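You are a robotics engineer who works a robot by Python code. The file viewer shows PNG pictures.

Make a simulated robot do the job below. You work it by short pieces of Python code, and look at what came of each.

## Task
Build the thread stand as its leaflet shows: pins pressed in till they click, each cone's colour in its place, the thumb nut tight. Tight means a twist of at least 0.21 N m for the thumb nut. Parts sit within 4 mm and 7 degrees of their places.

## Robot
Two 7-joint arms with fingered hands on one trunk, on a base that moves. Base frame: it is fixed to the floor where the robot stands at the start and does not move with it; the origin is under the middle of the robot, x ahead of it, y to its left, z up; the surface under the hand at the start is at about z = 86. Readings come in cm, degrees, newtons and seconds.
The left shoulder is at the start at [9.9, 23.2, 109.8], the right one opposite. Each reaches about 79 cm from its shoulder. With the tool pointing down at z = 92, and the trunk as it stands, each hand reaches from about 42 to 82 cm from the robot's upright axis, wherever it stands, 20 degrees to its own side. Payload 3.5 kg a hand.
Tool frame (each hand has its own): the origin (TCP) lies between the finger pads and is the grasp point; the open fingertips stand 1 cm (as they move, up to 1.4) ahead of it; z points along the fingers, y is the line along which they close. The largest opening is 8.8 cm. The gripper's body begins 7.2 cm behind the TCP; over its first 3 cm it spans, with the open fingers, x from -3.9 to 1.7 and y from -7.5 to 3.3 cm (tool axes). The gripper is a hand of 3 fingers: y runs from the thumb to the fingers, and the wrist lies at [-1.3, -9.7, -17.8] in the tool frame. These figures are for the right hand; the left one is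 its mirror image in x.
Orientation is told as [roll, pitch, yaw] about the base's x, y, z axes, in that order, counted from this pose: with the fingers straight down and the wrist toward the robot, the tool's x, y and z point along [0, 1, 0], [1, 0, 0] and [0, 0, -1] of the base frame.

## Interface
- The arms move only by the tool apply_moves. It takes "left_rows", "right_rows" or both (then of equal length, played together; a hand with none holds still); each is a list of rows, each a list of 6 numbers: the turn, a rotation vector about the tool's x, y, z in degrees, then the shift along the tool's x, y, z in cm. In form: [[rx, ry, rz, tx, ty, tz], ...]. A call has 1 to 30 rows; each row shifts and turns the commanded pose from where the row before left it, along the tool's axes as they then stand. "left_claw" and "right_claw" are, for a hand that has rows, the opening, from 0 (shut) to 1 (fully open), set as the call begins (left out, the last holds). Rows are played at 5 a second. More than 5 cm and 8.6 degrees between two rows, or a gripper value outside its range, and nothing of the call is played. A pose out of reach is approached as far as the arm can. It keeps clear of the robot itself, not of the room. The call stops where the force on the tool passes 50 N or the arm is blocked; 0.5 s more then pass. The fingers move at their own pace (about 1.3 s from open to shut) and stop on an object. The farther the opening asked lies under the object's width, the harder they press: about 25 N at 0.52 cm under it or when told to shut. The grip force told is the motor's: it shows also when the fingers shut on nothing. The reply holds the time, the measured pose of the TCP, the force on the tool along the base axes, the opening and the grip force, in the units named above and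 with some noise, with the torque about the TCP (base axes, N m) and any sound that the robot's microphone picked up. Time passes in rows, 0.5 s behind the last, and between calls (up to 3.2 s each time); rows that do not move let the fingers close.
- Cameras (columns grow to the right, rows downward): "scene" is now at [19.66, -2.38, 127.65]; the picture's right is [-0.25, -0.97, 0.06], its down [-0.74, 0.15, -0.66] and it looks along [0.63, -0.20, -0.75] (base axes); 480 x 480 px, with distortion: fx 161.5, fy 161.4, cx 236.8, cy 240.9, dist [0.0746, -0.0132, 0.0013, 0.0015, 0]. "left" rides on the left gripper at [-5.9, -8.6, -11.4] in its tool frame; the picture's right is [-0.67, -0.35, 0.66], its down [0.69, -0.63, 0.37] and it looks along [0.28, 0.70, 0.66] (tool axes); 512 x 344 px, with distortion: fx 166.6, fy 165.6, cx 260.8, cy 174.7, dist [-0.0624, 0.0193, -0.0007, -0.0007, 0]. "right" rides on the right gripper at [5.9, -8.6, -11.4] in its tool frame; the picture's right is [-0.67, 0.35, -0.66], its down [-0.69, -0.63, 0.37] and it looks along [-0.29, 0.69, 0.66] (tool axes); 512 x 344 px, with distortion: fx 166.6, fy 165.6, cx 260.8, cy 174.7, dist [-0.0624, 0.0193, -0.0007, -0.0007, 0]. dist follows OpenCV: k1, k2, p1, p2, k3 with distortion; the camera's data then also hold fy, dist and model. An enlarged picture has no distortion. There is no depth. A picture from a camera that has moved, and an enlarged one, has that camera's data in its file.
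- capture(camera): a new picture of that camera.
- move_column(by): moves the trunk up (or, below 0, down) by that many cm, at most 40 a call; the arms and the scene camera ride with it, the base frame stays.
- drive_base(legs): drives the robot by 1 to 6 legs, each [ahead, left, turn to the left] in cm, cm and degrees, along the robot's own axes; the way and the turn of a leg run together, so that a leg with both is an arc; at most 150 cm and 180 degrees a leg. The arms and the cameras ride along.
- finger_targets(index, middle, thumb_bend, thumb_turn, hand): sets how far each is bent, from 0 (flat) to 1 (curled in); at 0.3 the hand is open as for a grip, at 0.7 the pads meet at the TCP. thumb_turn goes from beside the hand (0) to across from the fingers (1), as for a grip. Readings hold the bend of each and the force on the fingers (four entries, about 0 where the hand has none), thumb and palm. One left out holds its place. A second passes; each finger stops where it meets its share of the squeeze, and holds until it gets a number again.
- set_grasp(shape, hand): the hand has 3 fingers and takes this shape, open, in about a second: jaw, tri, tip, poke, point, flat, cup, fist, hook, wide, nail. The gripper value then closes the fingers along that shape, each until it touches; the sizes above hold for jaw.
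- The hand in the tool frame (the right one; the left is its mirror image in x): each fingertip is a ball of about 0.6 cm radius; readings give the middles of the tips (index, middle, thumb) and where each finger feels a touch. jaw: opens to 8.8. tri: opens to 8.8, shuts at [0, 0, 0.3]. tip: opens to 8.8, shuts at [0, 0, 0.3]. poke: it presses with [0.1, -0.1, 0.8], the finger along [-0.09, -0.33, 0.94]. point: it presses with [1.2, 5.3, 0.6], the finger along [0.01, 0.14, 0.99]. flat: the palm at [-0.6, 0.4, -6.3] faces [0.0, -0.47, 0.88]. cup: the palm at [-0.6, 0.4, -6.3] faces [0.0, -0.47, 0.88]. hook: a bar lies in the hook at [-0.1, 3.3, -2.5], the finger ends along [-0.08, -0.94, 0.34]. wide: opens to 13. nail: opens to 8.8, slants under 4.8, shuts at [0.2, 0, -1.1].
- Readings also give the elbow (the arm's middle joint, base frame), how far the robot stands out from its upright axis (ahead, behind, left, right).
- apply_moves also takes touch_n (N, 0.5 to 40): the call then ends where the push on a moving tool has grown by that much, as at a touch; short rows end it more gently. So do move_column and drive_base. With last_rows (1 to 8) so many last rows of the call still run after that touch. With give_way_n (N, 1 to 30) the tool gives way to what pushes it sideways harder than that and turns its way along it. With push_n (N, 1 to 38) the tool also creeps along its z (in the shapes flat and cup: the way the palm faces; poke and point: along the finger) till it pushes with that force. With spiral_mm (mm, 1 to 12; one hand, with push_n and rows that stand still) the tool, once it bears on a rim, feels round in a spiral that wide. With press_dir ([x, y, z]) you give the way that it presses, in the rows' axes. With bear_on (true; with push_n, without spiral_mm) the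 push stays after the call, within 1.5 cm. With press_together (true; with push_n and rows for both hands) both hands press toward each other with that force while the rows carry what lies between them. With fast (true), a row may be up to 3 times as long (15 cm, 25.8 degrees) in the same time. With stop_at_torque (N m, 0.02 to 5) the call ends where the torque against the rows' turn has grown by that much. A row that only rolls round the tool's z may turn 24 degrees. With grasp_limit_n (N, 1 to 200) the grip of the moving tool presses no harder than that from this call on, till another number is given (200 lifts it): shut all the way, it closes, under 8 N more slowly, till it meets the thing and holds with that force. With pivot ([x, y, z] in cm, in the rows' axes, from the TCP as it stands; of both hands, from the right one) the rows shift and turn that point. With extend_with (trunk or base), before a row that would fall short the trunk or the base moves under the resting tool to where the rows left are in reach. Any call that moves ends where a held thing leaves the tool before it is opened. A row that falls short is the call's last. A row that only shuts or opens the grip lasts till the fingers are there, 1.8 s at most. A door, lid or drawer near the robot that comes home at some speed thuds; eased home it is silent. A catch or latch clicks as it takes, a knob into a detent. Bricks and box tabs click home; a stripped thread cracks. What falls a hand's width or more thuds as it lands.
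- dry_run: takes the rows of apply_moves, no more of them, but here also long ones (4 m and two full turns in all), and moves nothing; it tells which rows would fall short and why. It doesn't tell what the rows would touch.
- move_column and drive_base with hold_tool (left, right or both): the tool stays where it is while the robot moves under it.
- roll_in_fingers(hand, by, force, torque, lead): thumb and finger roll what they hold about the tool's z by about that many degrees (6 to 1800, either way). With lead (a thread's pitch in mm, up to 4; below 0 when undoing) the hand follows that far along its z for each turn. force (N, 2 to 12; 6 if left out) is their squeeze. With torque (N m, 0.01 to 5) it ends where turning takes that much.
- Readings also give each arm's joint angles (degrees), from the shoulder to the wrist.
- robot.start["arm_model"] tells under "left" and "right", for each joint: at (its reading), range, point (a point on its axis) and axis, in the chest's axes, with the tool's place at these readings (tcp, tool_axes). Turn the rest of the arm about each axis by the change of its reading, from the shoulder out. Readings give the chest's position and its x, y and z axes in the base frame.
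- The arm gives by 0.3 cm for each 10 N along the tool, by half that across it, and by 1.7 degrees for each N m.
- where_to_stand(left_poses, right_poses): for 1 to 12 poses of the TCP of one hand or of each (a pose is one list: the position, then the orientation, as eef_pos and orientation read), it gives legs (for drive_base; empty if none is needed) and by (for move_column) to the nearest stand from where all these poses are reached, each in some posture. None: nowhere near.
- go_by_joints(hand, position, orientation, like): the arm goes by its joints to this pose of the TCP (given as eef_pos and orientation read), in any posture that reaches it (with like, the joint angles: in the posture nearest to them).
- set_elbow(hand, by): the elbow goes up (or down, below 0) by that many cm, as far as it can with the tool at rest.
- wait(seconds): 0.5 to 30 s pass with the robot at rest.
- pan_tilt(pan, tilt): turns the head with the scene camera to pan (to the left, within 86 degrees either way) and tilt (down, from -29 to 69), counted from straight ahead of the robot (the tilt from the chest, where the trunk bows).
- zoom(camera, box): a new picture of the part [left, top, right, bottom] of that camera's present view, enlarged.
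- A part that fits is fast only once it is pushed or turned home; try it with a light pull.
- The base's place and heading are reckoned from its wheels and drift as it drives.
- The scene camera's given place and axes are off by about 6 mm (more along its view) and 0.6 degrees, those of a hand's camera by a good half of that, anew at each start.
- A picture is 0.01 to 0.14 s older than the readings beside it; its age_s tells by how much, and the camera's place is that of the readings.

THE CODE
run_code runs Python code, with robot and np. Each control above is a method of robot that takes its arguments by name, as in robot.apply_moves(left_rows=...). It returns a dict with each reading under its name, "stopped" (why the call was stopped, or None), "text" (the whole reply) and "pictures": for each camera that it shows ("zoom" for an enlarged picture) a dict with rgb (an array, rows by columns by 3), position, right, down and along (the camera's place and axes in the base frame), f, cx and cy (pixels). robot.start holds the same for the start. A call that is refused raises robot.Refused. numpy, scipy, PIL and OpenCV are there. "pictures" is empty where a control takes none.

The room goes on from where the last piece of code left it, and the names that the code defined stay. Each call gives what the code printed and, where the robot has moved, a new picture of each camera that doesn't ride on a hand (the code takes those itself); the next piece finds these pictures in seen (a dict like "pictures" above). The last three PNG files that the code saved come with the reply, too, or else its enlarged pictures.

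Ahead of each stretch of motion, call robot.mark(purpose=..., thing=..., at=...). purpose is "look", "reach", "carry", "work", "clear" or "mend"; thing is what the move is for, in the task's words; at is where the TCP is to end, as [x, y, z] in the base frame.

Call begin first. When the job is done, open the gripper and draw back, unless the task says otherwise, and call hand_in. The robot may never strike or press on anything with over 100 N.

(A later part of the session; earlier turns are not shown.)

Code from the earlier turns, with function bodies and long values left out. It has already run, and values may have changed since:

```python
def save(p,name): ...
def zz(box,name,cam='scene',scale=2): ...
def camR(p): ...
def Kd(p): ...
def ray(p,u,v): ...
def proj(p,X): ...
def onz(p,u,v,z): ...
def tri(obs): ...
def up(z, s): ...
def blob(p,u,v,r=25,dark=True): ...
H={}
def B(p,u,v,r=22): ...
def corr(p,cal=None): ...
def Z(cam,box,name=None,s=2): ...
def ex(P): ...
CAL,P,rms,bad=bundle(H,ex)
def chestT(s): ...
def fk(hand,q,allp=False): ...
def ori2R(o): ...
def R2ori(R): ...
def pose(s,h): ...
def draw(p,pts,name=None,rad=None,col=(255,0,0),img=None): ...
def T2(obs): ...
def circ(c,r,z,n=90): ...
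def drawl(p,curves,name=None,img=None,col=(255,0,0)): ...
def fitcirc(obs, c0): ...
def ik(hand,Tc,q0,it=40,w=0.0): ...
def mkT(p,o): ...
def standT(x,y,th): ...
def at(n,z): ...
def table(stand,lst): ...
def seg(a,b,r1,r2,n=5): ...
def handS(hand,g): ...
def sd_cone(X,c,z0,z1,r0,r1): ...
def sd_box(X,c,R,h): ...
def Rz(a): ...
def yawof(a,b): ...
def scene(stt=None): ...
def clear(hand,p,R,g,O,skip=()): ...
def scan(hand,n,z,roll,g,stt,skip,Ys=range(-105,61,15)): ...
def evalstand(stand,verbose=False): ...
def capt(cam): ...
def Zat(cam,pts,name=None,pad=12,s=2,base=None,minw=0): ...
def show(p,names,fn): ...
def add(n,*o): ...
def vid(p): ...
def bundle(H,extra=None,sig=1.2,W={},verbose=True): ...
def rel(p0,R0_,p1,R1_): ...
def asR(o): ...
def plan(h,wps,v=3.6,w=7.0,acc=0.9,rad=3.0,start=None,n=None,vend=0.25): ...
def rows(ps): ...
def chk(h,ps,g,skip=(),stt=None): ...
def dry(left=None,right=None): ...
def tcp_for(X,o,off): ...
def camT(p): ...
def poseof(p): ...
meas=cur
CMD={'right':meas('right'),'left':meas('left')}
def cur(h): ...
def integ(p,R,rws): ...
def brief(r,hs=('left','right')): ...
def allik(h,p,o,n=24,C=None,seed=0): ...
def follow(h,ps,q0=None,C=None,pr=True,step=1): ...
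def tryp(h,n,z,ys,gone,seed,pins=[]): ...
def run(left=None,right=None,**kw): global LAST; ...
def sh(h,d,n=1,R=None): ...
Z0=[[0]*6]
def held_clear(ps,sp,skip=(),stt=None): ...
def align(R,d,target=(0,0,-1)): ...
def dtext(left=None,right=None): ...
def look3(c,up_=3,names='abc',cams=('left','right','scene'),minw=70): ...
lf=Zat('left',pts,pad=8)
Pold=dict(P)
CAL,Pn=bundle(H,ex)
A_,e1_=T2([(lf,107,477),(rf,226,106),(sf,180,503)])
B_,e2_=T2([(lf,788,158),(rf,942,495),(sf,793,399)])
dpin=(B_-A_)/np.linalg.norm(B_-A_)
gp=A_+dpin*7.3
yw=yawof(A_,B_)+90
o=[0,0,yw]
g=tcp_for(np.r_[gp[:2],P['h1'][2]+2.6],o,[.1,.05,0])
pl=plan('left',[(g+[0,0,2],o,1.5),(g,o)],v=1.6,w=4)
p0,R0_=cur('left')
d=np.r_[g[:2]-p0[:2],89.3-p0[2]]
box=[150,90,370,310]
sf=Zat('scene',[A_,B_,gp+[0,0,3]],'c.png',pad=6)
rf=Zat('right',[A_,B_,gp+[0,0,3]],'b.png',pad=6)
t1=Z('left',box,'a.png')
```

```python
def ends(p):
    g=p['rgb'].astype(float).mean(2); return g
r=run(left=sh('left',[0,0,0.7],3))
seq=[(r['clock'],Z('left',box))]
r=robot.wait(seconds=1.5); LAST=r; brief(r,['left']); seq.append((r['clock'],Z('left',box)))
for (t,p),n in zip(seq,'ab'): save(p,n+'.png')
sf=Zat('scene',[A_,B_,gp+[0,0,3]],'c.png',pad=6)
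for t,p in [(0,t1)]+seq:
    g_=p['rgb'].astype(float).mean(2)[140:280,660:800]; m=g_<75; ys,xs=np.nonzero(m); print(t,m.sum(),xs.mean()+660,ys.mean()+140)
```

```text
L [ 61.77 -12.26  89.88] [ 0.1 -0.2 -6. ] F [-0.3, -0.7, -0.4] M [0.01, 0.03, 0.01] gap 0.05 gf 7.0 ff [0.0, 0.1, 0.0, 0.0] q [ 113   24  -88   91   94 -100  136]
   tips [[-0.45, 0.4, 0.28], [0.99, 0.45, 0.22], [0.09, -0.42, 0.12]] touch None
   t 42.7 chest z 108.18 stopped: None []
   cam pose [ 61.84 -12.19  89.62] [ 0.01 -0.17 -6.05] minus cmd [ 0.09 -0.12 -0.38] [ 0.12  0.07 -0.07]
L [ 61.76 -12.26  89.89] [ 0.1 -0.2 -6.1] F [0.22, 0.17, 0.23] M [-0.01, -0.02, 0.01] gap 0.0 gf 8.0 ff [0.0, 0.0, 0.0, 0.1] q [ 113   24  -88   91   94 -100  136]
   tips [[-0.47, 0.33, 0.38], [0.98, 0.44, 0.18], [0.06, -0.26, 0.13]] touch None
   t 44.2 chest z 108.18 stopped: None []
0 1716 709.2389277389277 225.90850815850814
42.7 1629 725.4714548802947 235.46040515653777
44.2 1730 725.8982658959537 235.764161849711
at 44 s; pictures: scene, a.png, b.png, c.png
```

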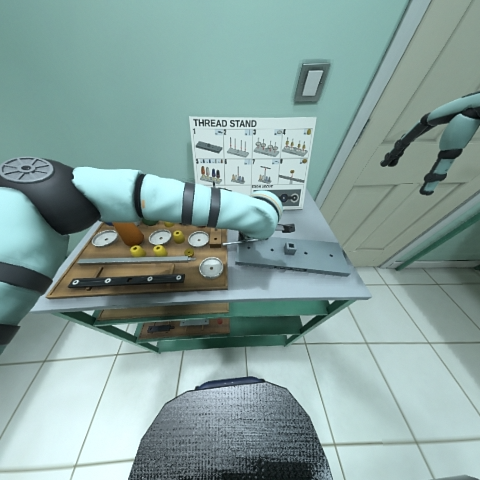

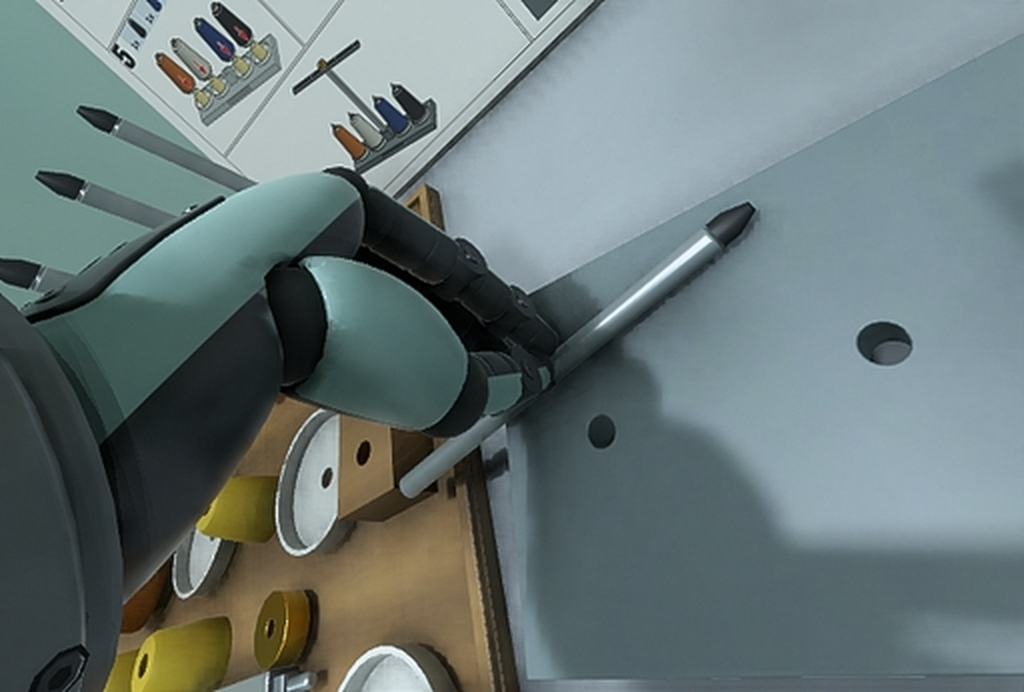

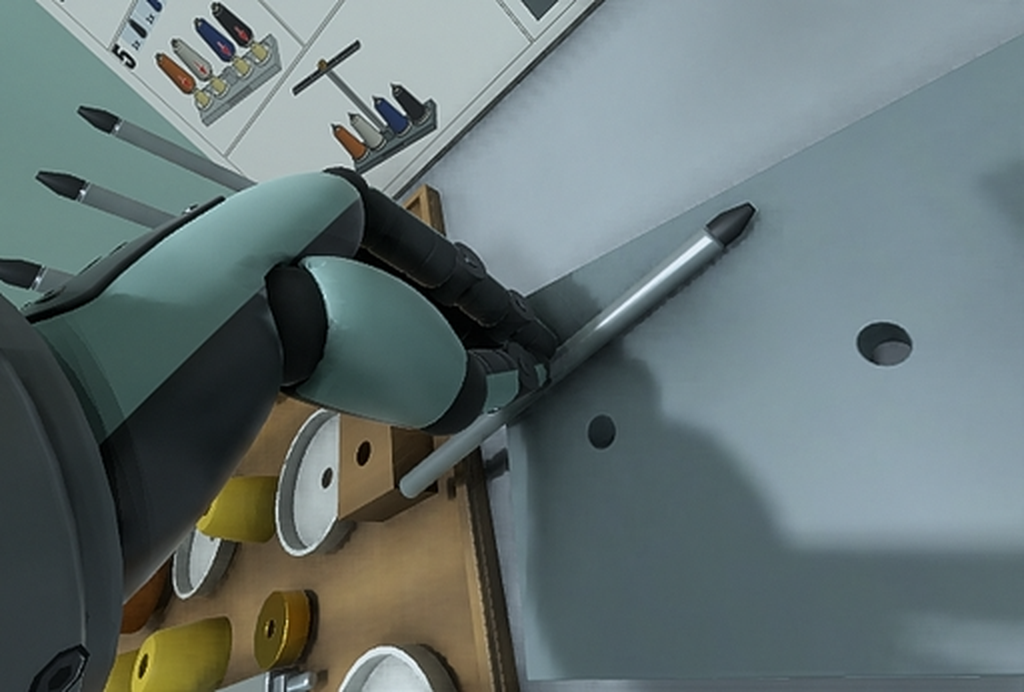

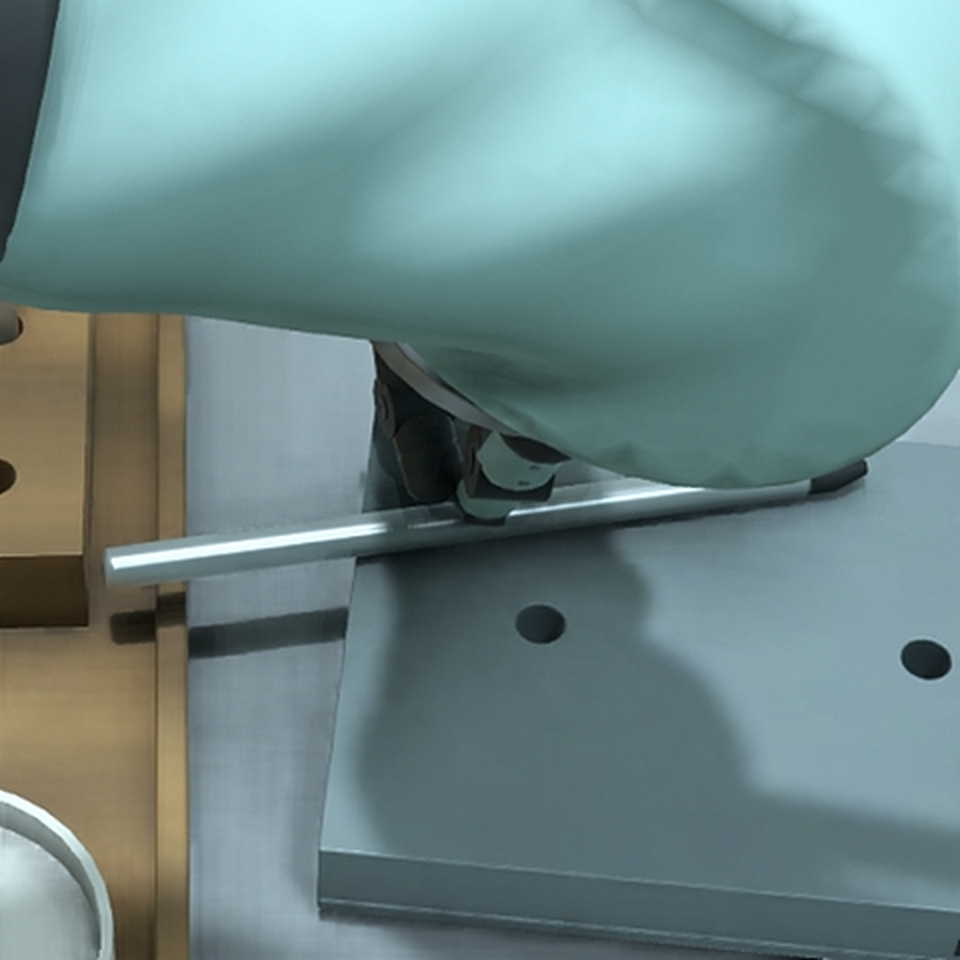

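```python
CMD['left']=meas('left'); p0,R0_=cur('left')
robot.mark(purpose='mend',thing='fallen pin',at=list(p0+[0,0,1.6]))
r=run(left=sh('left',[0,0,1.6],2))
r=robot.set_grasp(shape='nail',hand='left'); LAST=r; brief(r,['left'])
r=run(left=Z0,left_claw=0.22,grasp_limit_n=5)
p0,R0_=meas('left')
t2=Zat('left',[p0+R0_@np.array(x) for x in ([0,3,0],[0,-3,0],[0,0,-4],[-3,0,2])],'a.png',pad=20)
rf=Zat('right',[p0+R0_@np.array(x) for x in ([0,3,0],[0,-3,0],[0,0,-4],[-3,0,2])],'b.png',pad=10)
sf=Zat('scene',[A_,B_,gp+[0,0,3]],'c.png',pad=6)
lf=Z('left',box)
```

```text
L [ 61.82 -12.26  89.93] [ 0.1 -0.2 -6.1] F [0.5, 0.1, 0.4] M [0.0, 0.01, 0.02] gap 0.0 gf 8.6 ff [0.1, 0.0, 0.0, 0.0] q [ 113   24  -88   91   94 -100  136]
   tips [[-0.47, 0.33, 0.38], [0.98, 0.44, 0.18], [0.06, -0.26, 0.13]] touch None
   t 44.8 chest z 108.18 stopped: stopped in row 2 (left hand): the held thing left the tool; the commanded pose is now the measured one ['stopped in row 2 (left hand): the held thing left the tool; the commanded pose is now the measured one']
   cam pose [ 61.89 -12.2   89.66] [ 0.01 -0.18 -6.06] minus cmd [ 0.05 -0.01 -1.56] [ 0.    0.02 -0.  ]
L [ 61.86 -12.35  89.88] [ 0.1 -0.2 -6.1] F [0.1, 0.0, 0.4] M [0.01, -0.02, 0.01] gap 7.92 gf 0.0 ff [0.0, 0.0, 0.1, 0.1] q [ 113   24  -88   91   94 -100  136]
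   tips [[-0.13, 4.66, 0.36], [0.8, -0.3, -3.74], [0.0, -4.47, 0.3]] touch None
   t 45.7 chest z 108.19 stopped: None []
L [ 61.86 -12.35  89.88] [ 0.1 -0.2 -6.1] F [0.09, 0.09, -0.02] M [0.0, -0.02, 0.0] gap 1.94 gf 0.0 ff [0.0, 0.0, 0.0, 0.1] q [ 113   24  -88   91   94 -100  136]
   tips [[-0.22, 1.39, -1.16], [0.65, -0.25, -3.99], [-0.05, -1.63, -1.21]] touch None
   t 47.9 chest z 108.18 stopped: None []
   cam pose [ 61.88 -12.19  89.67] [ 0.01 -0.2  -6.05] minus cmd [-0.01  0.01  0.01] [ 0.   -0.02  0.  ]
at 48 s; pictures: scene, a.png, b.png, c.png
```

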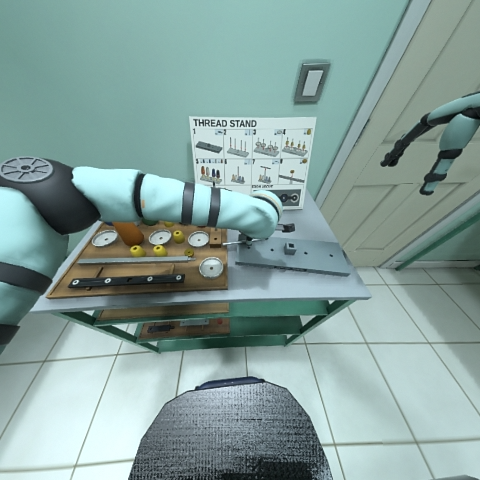

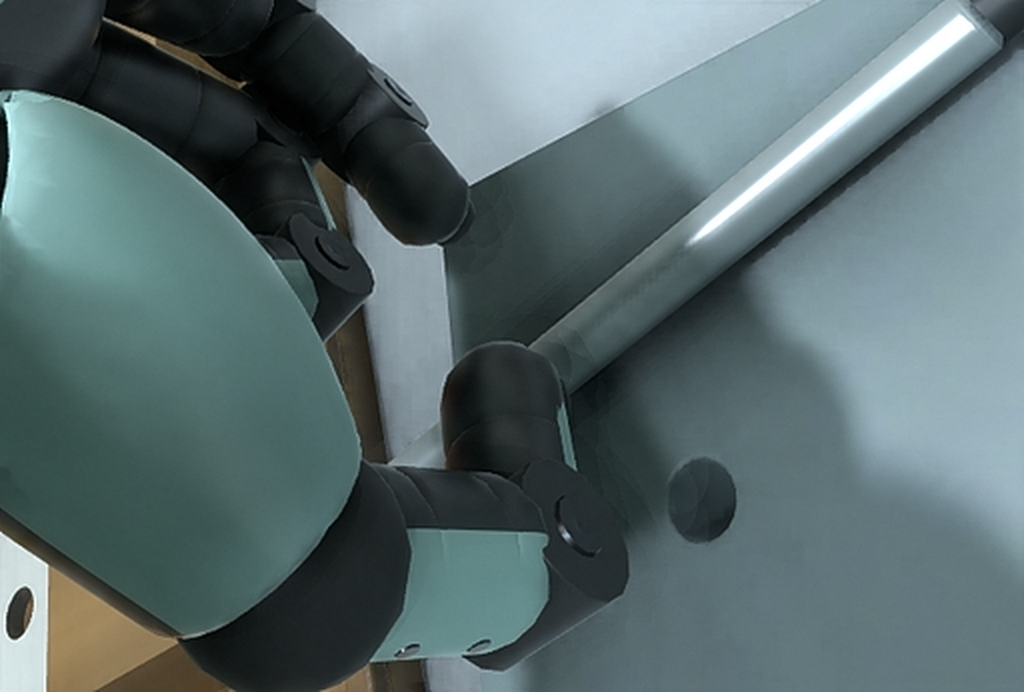

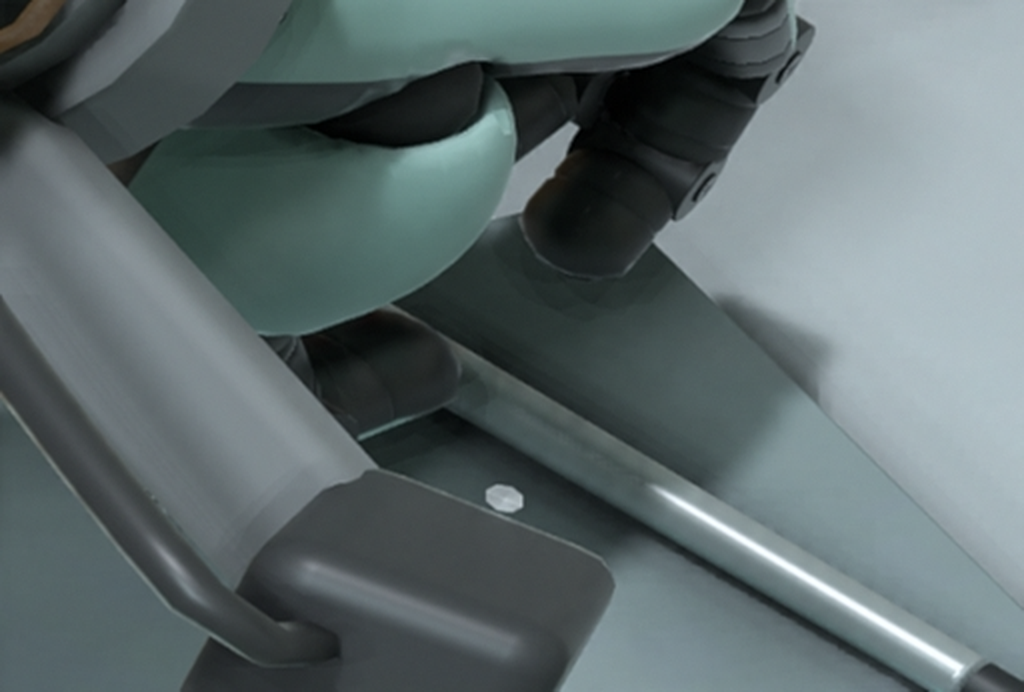

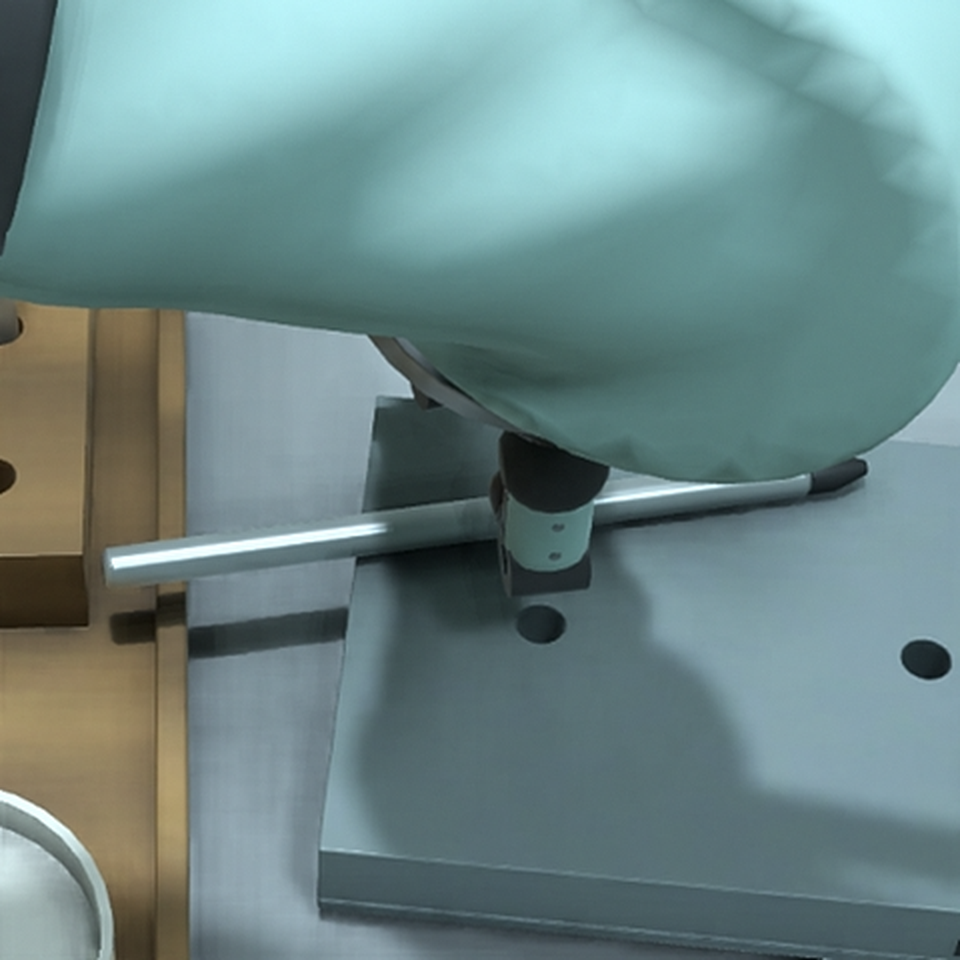

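```python
zp=P['h1'][2]+0.4
a1=onz(corr(sf),106,568,zp); b1=onz(corr(sf),866,467,zp); b2=onz(corr(lf),753,205,zp); print(a1,b1,b2)
save(lf,'a.png')
A_=a1; B_=(b1+b2)/2; dpin=(B_-A_)/np.linalg.norm(B_-A_); gp=A_+dpin*7.3; yw=yawof(A_,B_)+90; print(gp,yw)
print(onz(corr(t2),700,262,zp),onz(corr(t2),975,30,zp),onz(corr(t2),702,500,P['h1'][2]),P['h1'])
```

```text
[62.84 -4.95 88.61] [ 60.43 -19.72  88.61] [ 60.44 -19.75  88.61]
[ 61.67 -12.15  88.61] -9.231546945786022
[ 61.08 -14.25  88.61] [ 60.51 -18.35  88.61] [ 59.14 -12.38  88.21] [ 59.19 -12.3   88.21]
at 48 s; pictures: a.png
```

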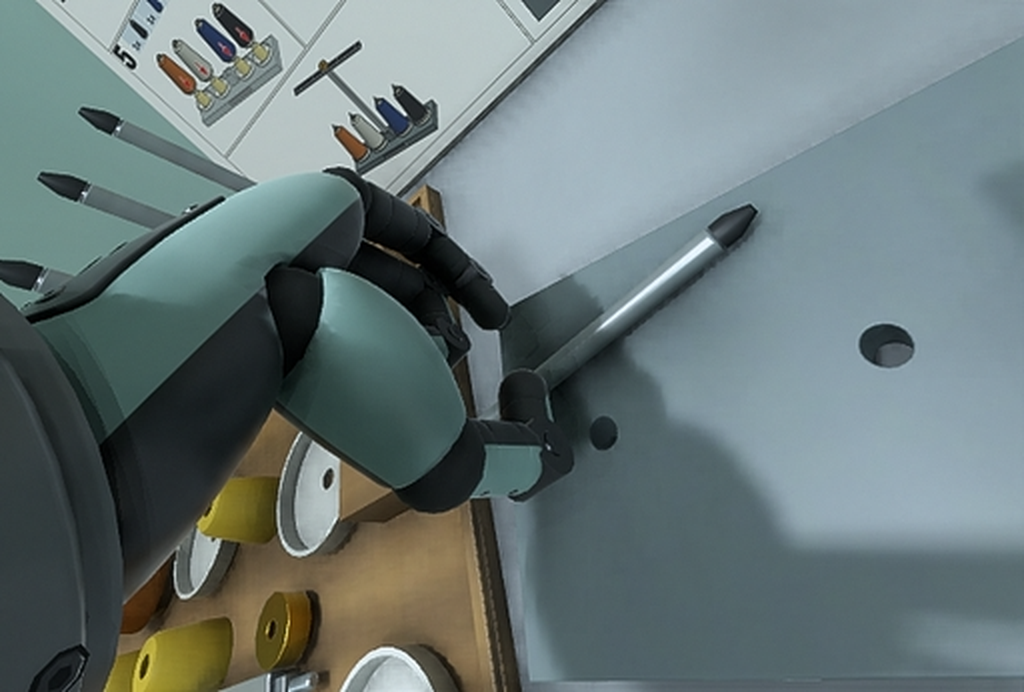

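```python
CMD['left']=meas('left'); o=[0,0,-9]
g=tcp_for([61.57,-12.15,88.15],o,[-.14,-.12,0])
robot.mark(purpose='mend',thing='fallen pin',at=list(g))
r=run(left=plan('left',[(g+[0,0,.8],o,.5),(g,o)],v=.8,w=3))
if not r['stopped']:
    r=run(left=Z0*4,push_n=3)
    p0,R0_=meas('left')
    t2=Zat('left',[p0+R0_@np.array(x) for x in ([0,3,0],[0,-3,0],[0,0,-4],[-3,0,2])],'a.png',pad=20)
    r=run(left=Z0*2,left_claw=0,push_n=3,grasp_limit_n=5)
    t3=Zat('left',[p0+R0_@np.array(x) for x in ([0,3,0],[0,-3,0],[0,0,-4],[-3,0,2])],'b.png',pad=20)
    rf=Zat('right',[p0+R0_@np.array(x) for x in ([0,3,0],[0,-3,0],[0,0,-4],[-3,0,2])],'c.png',pad=10)
```

```text
L [ 61.58 -12.06  88.57] [ 0.1 -0.2 -8.7] F [0.6, -0.3, 0.3] M [-0.03, -0.05, 0.0] gap 2.08 gf 0.1 ff [0.0, 0.1, 0.1, 0.0] q [111  24 -89  93  91 -98 134]
   tips [[-0.23, 1.56, -1.07], [0.73, -0.29, -3.86], [-0.09, -1.59, -1.15]] touch None
   t 48.9 chest z 108.18 stopped: None []
   cam pose [ 61.63 -11.95  88.19] [ 0.09 -0.01 -8.67] minus cmd [-0.08  0.08  0.04] [ 0.09 -0.02  0.33]
L [ 61.46 -11.99  88.03] [ 0.1 -0.3 -8.7] F [0.15, -0.09, 0.09] M [-0.01, 0.0, 0.0] gap 2.08 gf 0.1 ff [0.1, 0.0, 0.0, 0.0] q [110  24 -89  93  90 -98 135]
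   tips [[-0.23, 1.56, -1.07], [0.73, -0.29, -3.86], [-0.09, -1.59, -1.15]] touch None
   t 50.1 chest z 108.18 stopped: None []
   cam pose [ 61.51 -11.92  87.74] [ 0.05 -0.12 -8.75] minus cmd [-0.2   0.11 -0.41] [ 0.03 -0.12  0.25]
L [ 61.61 -12.03  87.96] [ 0.1 -0.3 -8.7] F [0.94, 0.26, 2.97] M [-0.05, 0.02, -0.02] gap 0.34 gf 4.6 ff [5.2, 0.1, 5.1, 0.0] q [110  24 -89  93  90 -98 135]
   tips [[-0.27, 0.58, -1.03], [0.64, -0.33, -4.63], [-0.2, -1.12, -1.2]] touch [[-0.13, 0.11, -0.67], None, [-0.03, -0.56, -0.67]]
   t 52.2 chest z 108.19 stopped: None []
   cam pose [ 61.66 -11.87  87.89] [ 0.05 -0.15 -8.69] minus cmd [0.15 0.05 0.15] [ 0.   -0.04  0.07]
at 52 s; pictures: scene, a.png, b.png, c.png
```

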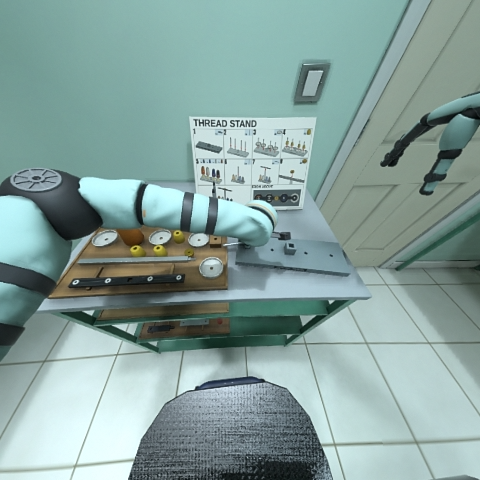

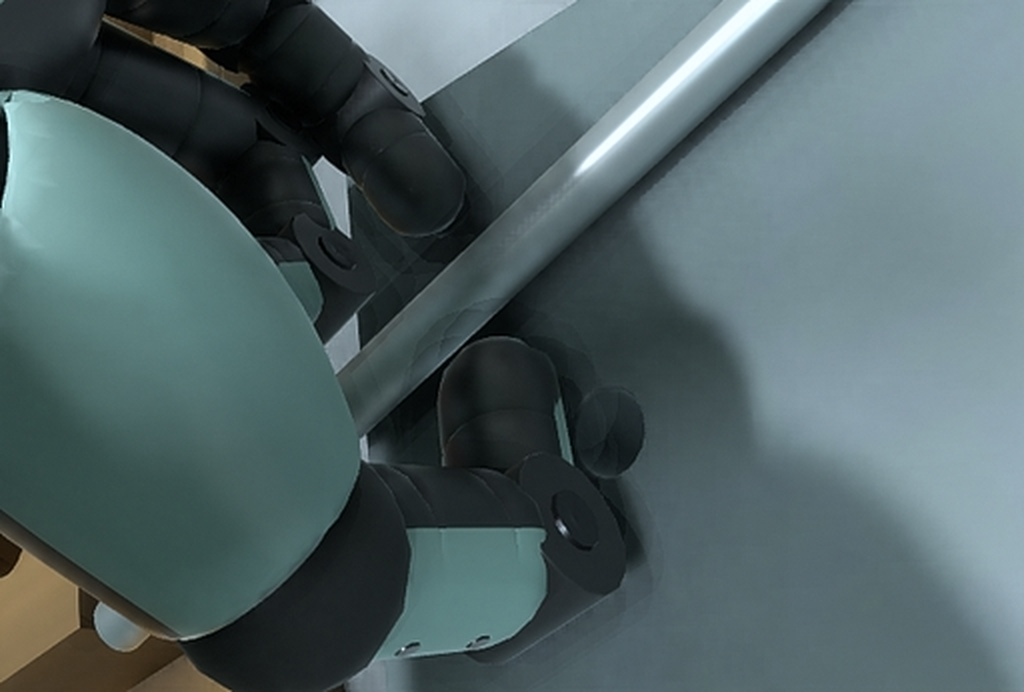

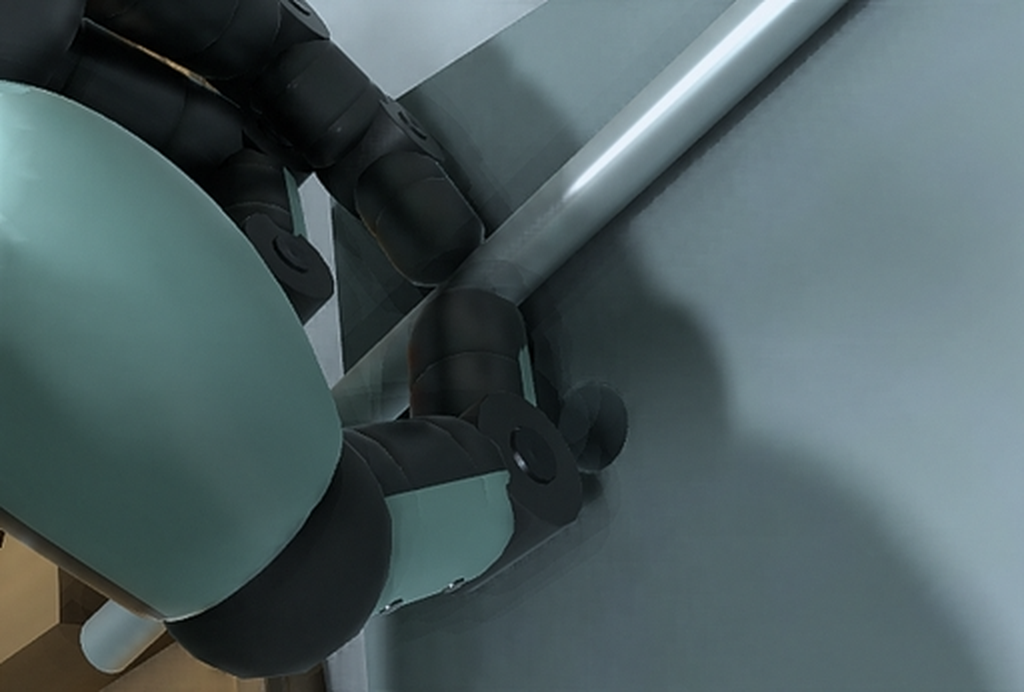

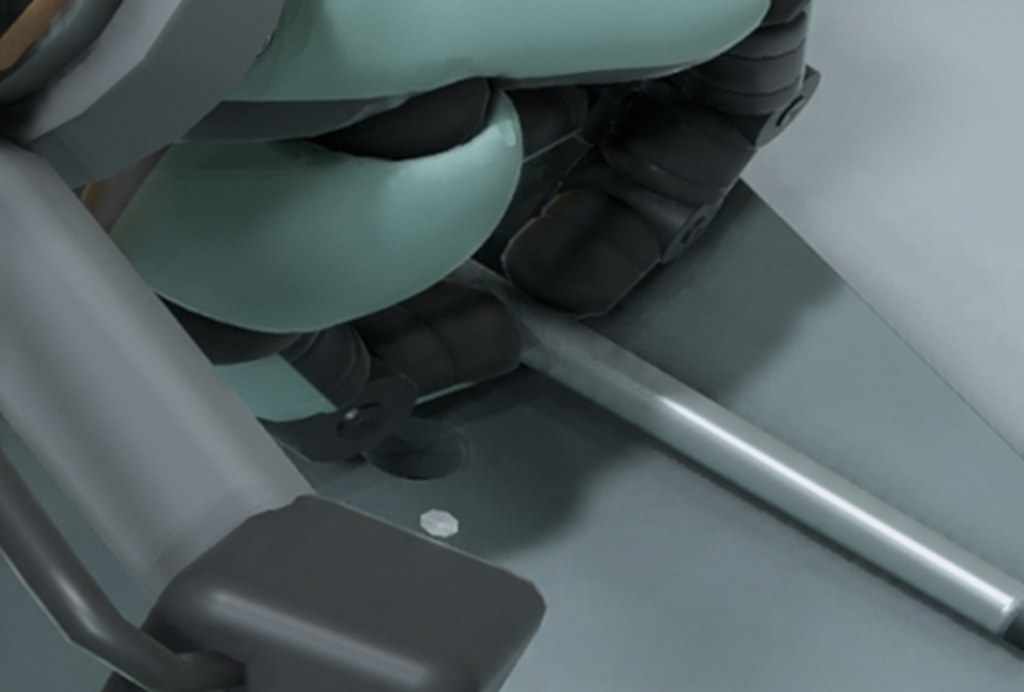

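```python
def capc(p):
    g_=p['rgb'].astype(float).mean(2); return g_
t1=Z('left',box)
r=run(left=sh('left',[0,0,0.9],2)+Z0)
seq=[(r['clock'],Z('left',box))]
if r.get('left_touch'):
    r=robot.wait(seconds=1.5); LAST=r; brief(r,['left']); seq.append((r['clock'],Z('left',box)))
for (t,p),n in zip(seq,'ab'): save(p,n+'.png')
sf=Zat('scene',[A_,B_,gp+[0,0,3]],'c.png',pad=6)
for t,p in [(0,t1)]+seq:
    g_=p['rgb'].astype(float).mean(2)[100:300,660:820]; m=g_<75; ys,xs=np.nonzero(m); print(t,m.sum(),xs.mean()+660,ys.mean()+100)
```

```text
L [ 61.57 -11.95  88.75] [ 0.1 -0.3 -8.7] F [0.0, 0.5, 0.0] M [0.0, 0.0, 0.02] gap 0.3 gf 5.0 ff [3.9, 0.1, 4.7, 0.0] q [111  24 -89  93  92 -99 134]
   tips [[-0.27, 0.58, -1.03], [0.77, -0.33, -4.69], [-0.2, -1.12, -1.2]] touch [[-0.06, 0.08, -0.77], None, [0.03, -0.64, -0.73]]
   t 53.1 chest z 108.18 stopped: None []
   cam pose [ 61.66 -11.86  88.68] [ 0.15 -0.07 -8.63] minus cmd [ 0.    0.01 -0.11] [0.1  0.06 0.06]
L [ 61.59 -11.95  88.74] [ 0.1 -0.3 -8.7] F [0.28, -0.2, -0.75] M [-0.02, -0.04, 0.01] gap 0.3 gf 5.0 ff [3.8, 0.1, 4.6, 0.0] q [111  24 -89  93  92 -99 134]
   tips [[-0.27, 0.58, -1.03], [0.77, -0.33, -4.69], [-0.2, -1.12, -1.2]] touch [[-0.08, 0.13, -0.69], None, [0.03, -0.63, -0.77]]
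   t 54.6 chest z 108.18 stopped: None []
0 1829 702.7353745215964 192.38272279934392
53.1 2562 704.0011709601873 208.9992193598751
54.6 2506 703.7984836392658 209.4485235434956
at 55 s; pictures: scene, a.png, b.png, c.png
```

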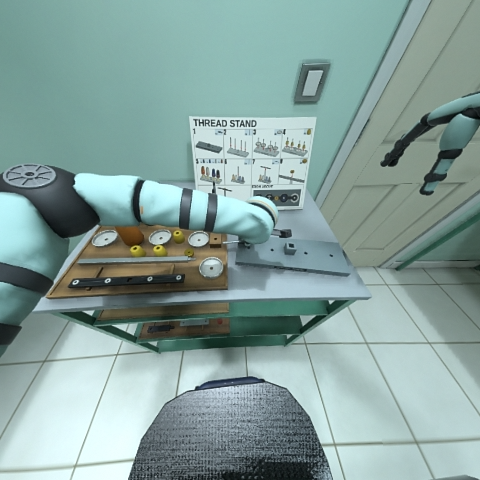

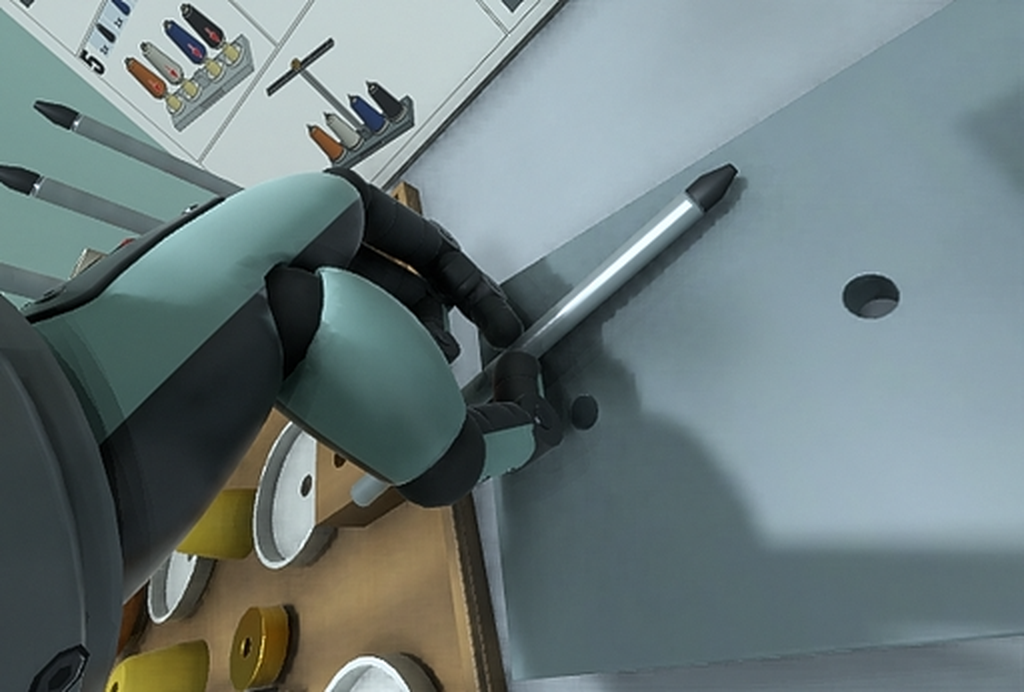

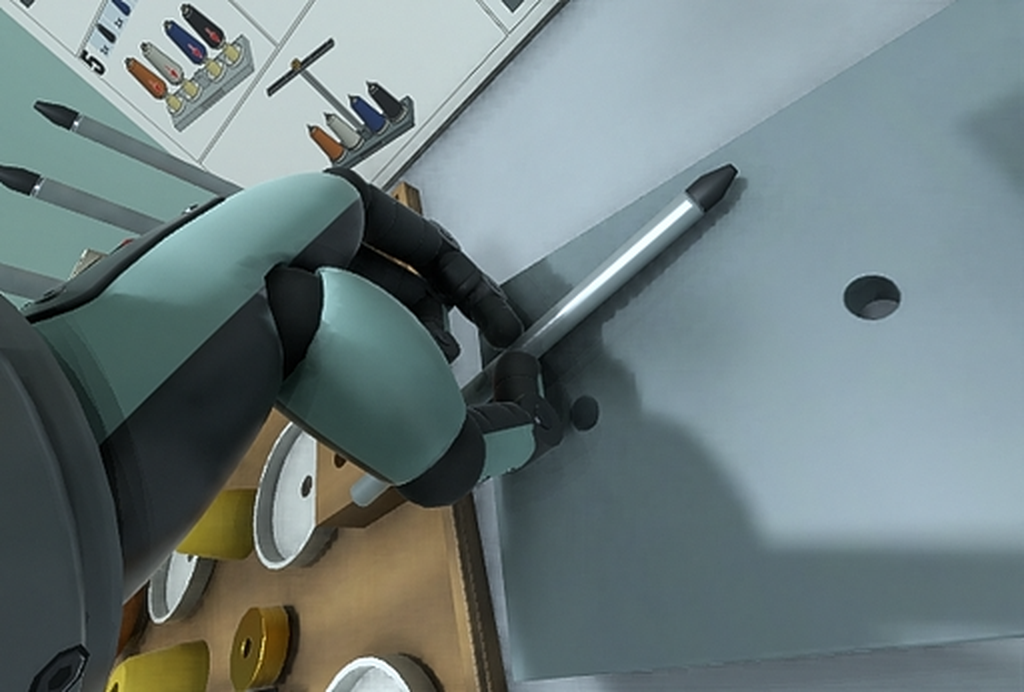

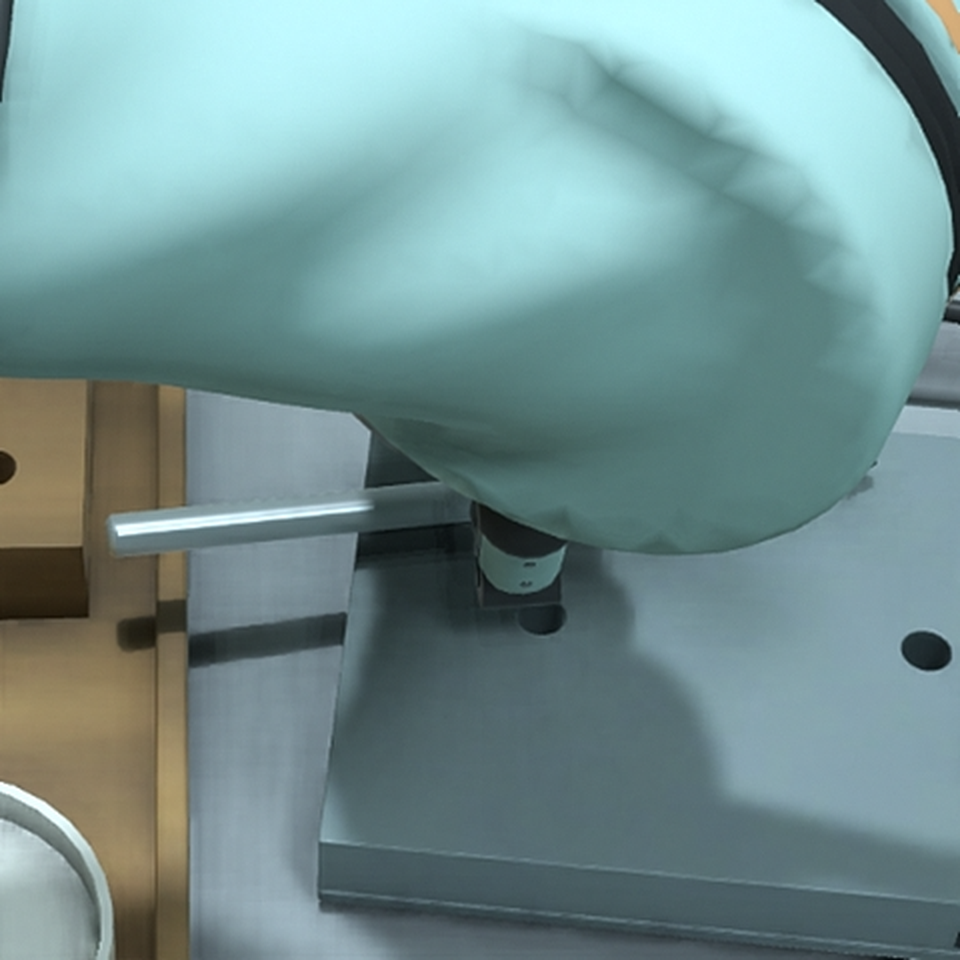

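```python
lf=seq[-1][1]; rf=Zat('right',[A_,B_,gp+[0,0,3]],'b.png',pad=6)
pm,Rm=poseof(lf); A2,e=T2([(lf,360,495),(sf,109,536)]); print(A2,e,Rm.T@(A2-pm))
o_,w_=ray(corr(lf),734,168); 
ts=np.linspace(5,30,2500); X=o_+ts[:,None]*w_; k=np.abs(np.linalg.norm(X-A2,axis=1)-15.0)[1000:].argmin()+1000; print(X[k],Rm.T@(X[k]-pm))
foot=Rm.T@(A2-pm); top=np.array([-7.75,-.3,-.6])
CMD['left']=meas('left'); p0,R0_=cur('left')
sp=np.array(seg(foot,top,.4,.4,12)); cands={}
for y1,y2,yf in [(-8,0,10),(-8,5,20),(-12,-10,10),(-12,-10,20),(-9,-9,0),(-15,-20,25)]:
    Rh=align(ori2R([-90,0,yf]),foot-top); hov=tcp_for(P['h1']+[0,0,1.0],Rh,foot)
    pl=plan('left',[(p0+[-1,0,5],[-12,0,y1],2.5),(np.r_[hov[:2]+[.5,0],97.2],[-62,0,y2],3),(hov+[0,0,.8],Rh,.8),(hov,Rh)],v=2.2,w=6,acc=.6)
    cands[(y1,y2,yf)]=pl; pl2=pl+[(hov-[0,0,3.2],Rh)]
    print((y1,y2,yf),len(pl),min(held_clear(pl,sp)[1:-1]),chk('left',pl2,1),dtext(left=pl2) if len(pl2)<32 else 'long')
```

```text
[62.31 -4.91 89.93] [0.01, 0.01] [ 6.98 -0.41 -1.23]
[ 60.8  -19.87  88.06] [-8.04  0.34  0.6 ]
(-8, 0, 10) 21 (1.1, 'plate', 19) ((0.4, 'rimR', 58), 21) every row is in reach
(-8, 5, 20) 22 (1.1, 'plate', 20) ((0.4, 'rimR', 58), 22) every row is in reach
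(-12, -10, 10) 22 (1.1, 'block', 1) ((0.4, 'rimR', 58), 22) every row is in reach
(-12, -10, 20) 23 (1.1, 'block', 1) ((0.4, 'rimR', 58), 23) every row is in reach
(-9, -9, 0) 21 (1.1, 'plate', 19) ((-0.3, 'dishA', 58), 21) every row is in reach
(-15, -20, 25) 24 (1.1, 'block', 1) ((0.9, 'rimR', 58), 24) every row is in reach
at 55 s; pictures: scene, b.png
```

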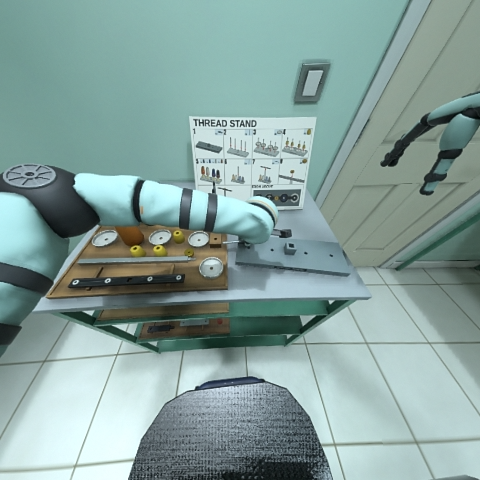

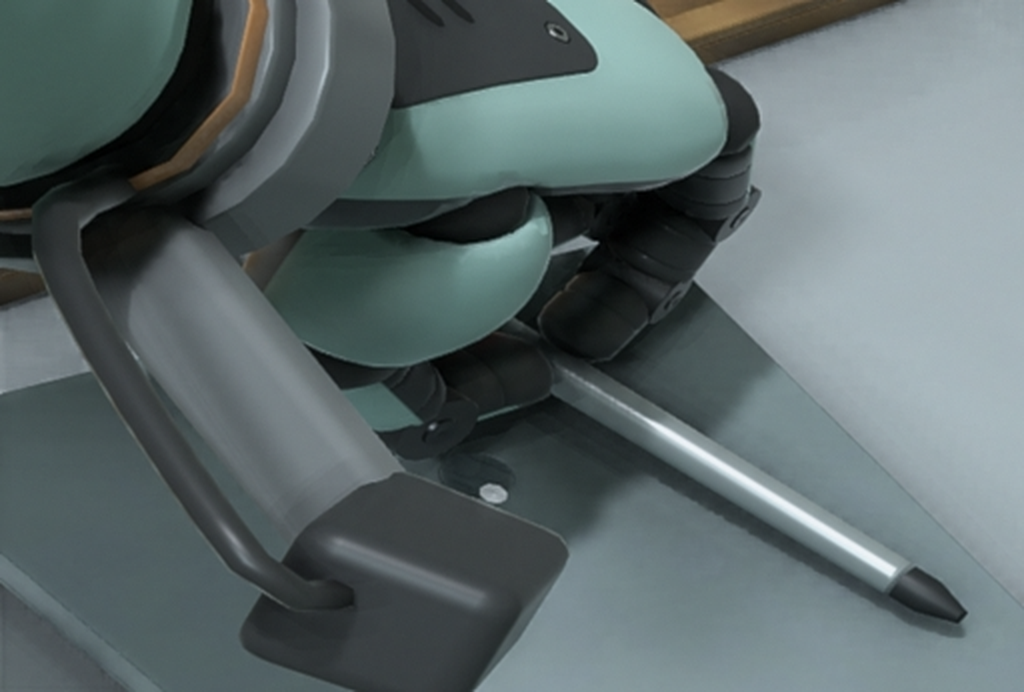

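```python
B2,e=T2([(lf,734,168),(rf,964,616)]); C2,e2=T2([(lf,695,200),(rf,900,580)]); print(B2,e,Rm.T@(B2-pm),C2,e2,np.linalg.norm(B2-A2))
save(t1,'a.png')
```

```text
[ 60.43 -19.72  88.6 ] [0.02, 0.02] [-7.95 -0.05  0.05] [ 60.48 -18.49  88.87] [0.01, 0.01] 14.993294479460843
at 55 s; pictures: a.png
```

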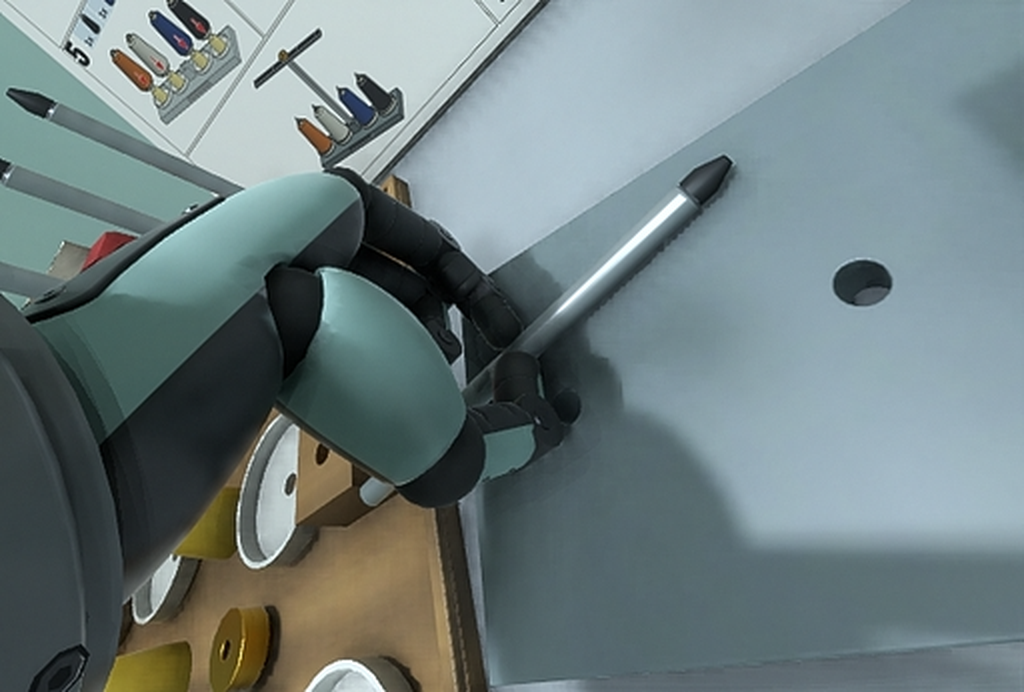

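```python
r=run(left=sh('left',[0,0,1.0],2)+Z0)
lf=Z('left',box,'a.png'); rf=Zat('right',[A_,B_,gp+[0,0,3]],'b.png',pad=6); sf=Zat('scene',[A_,B_,gp+[0,0,3]],'c.png',pad=6)
```

```text
L [ 61.55 -11.99  89.78] [ 0.1 -0.3 -8.7] F [0.8, 0.0, -0.3] M [0.02, 0.03, -0.02] gap 0.29 gf 4.3 ff [3.7, 0.1, 4.3, 0.1] q [112  25 -88  93  93 -99 134]
   tips [[-0.34, 0.49, -1.08], [0.65, -0.28, -4.81], [-0.2, -1.12, -1.2]] touch [[-0.09, 0.04, -0.73], None, [0.06, -0.58, -0.76]]
   t 55.4 chest z 108.18 stopped: None []
   cam pose [ 61.67 -12.1   89.6 ] [ 0.04 -0.17 -8.78] minus cmd [-0.   -0.23 -0.08] [-0.12 -0.07 -0.16]
at 55 s; pictures: scene, a.png, b.png, c.png
```

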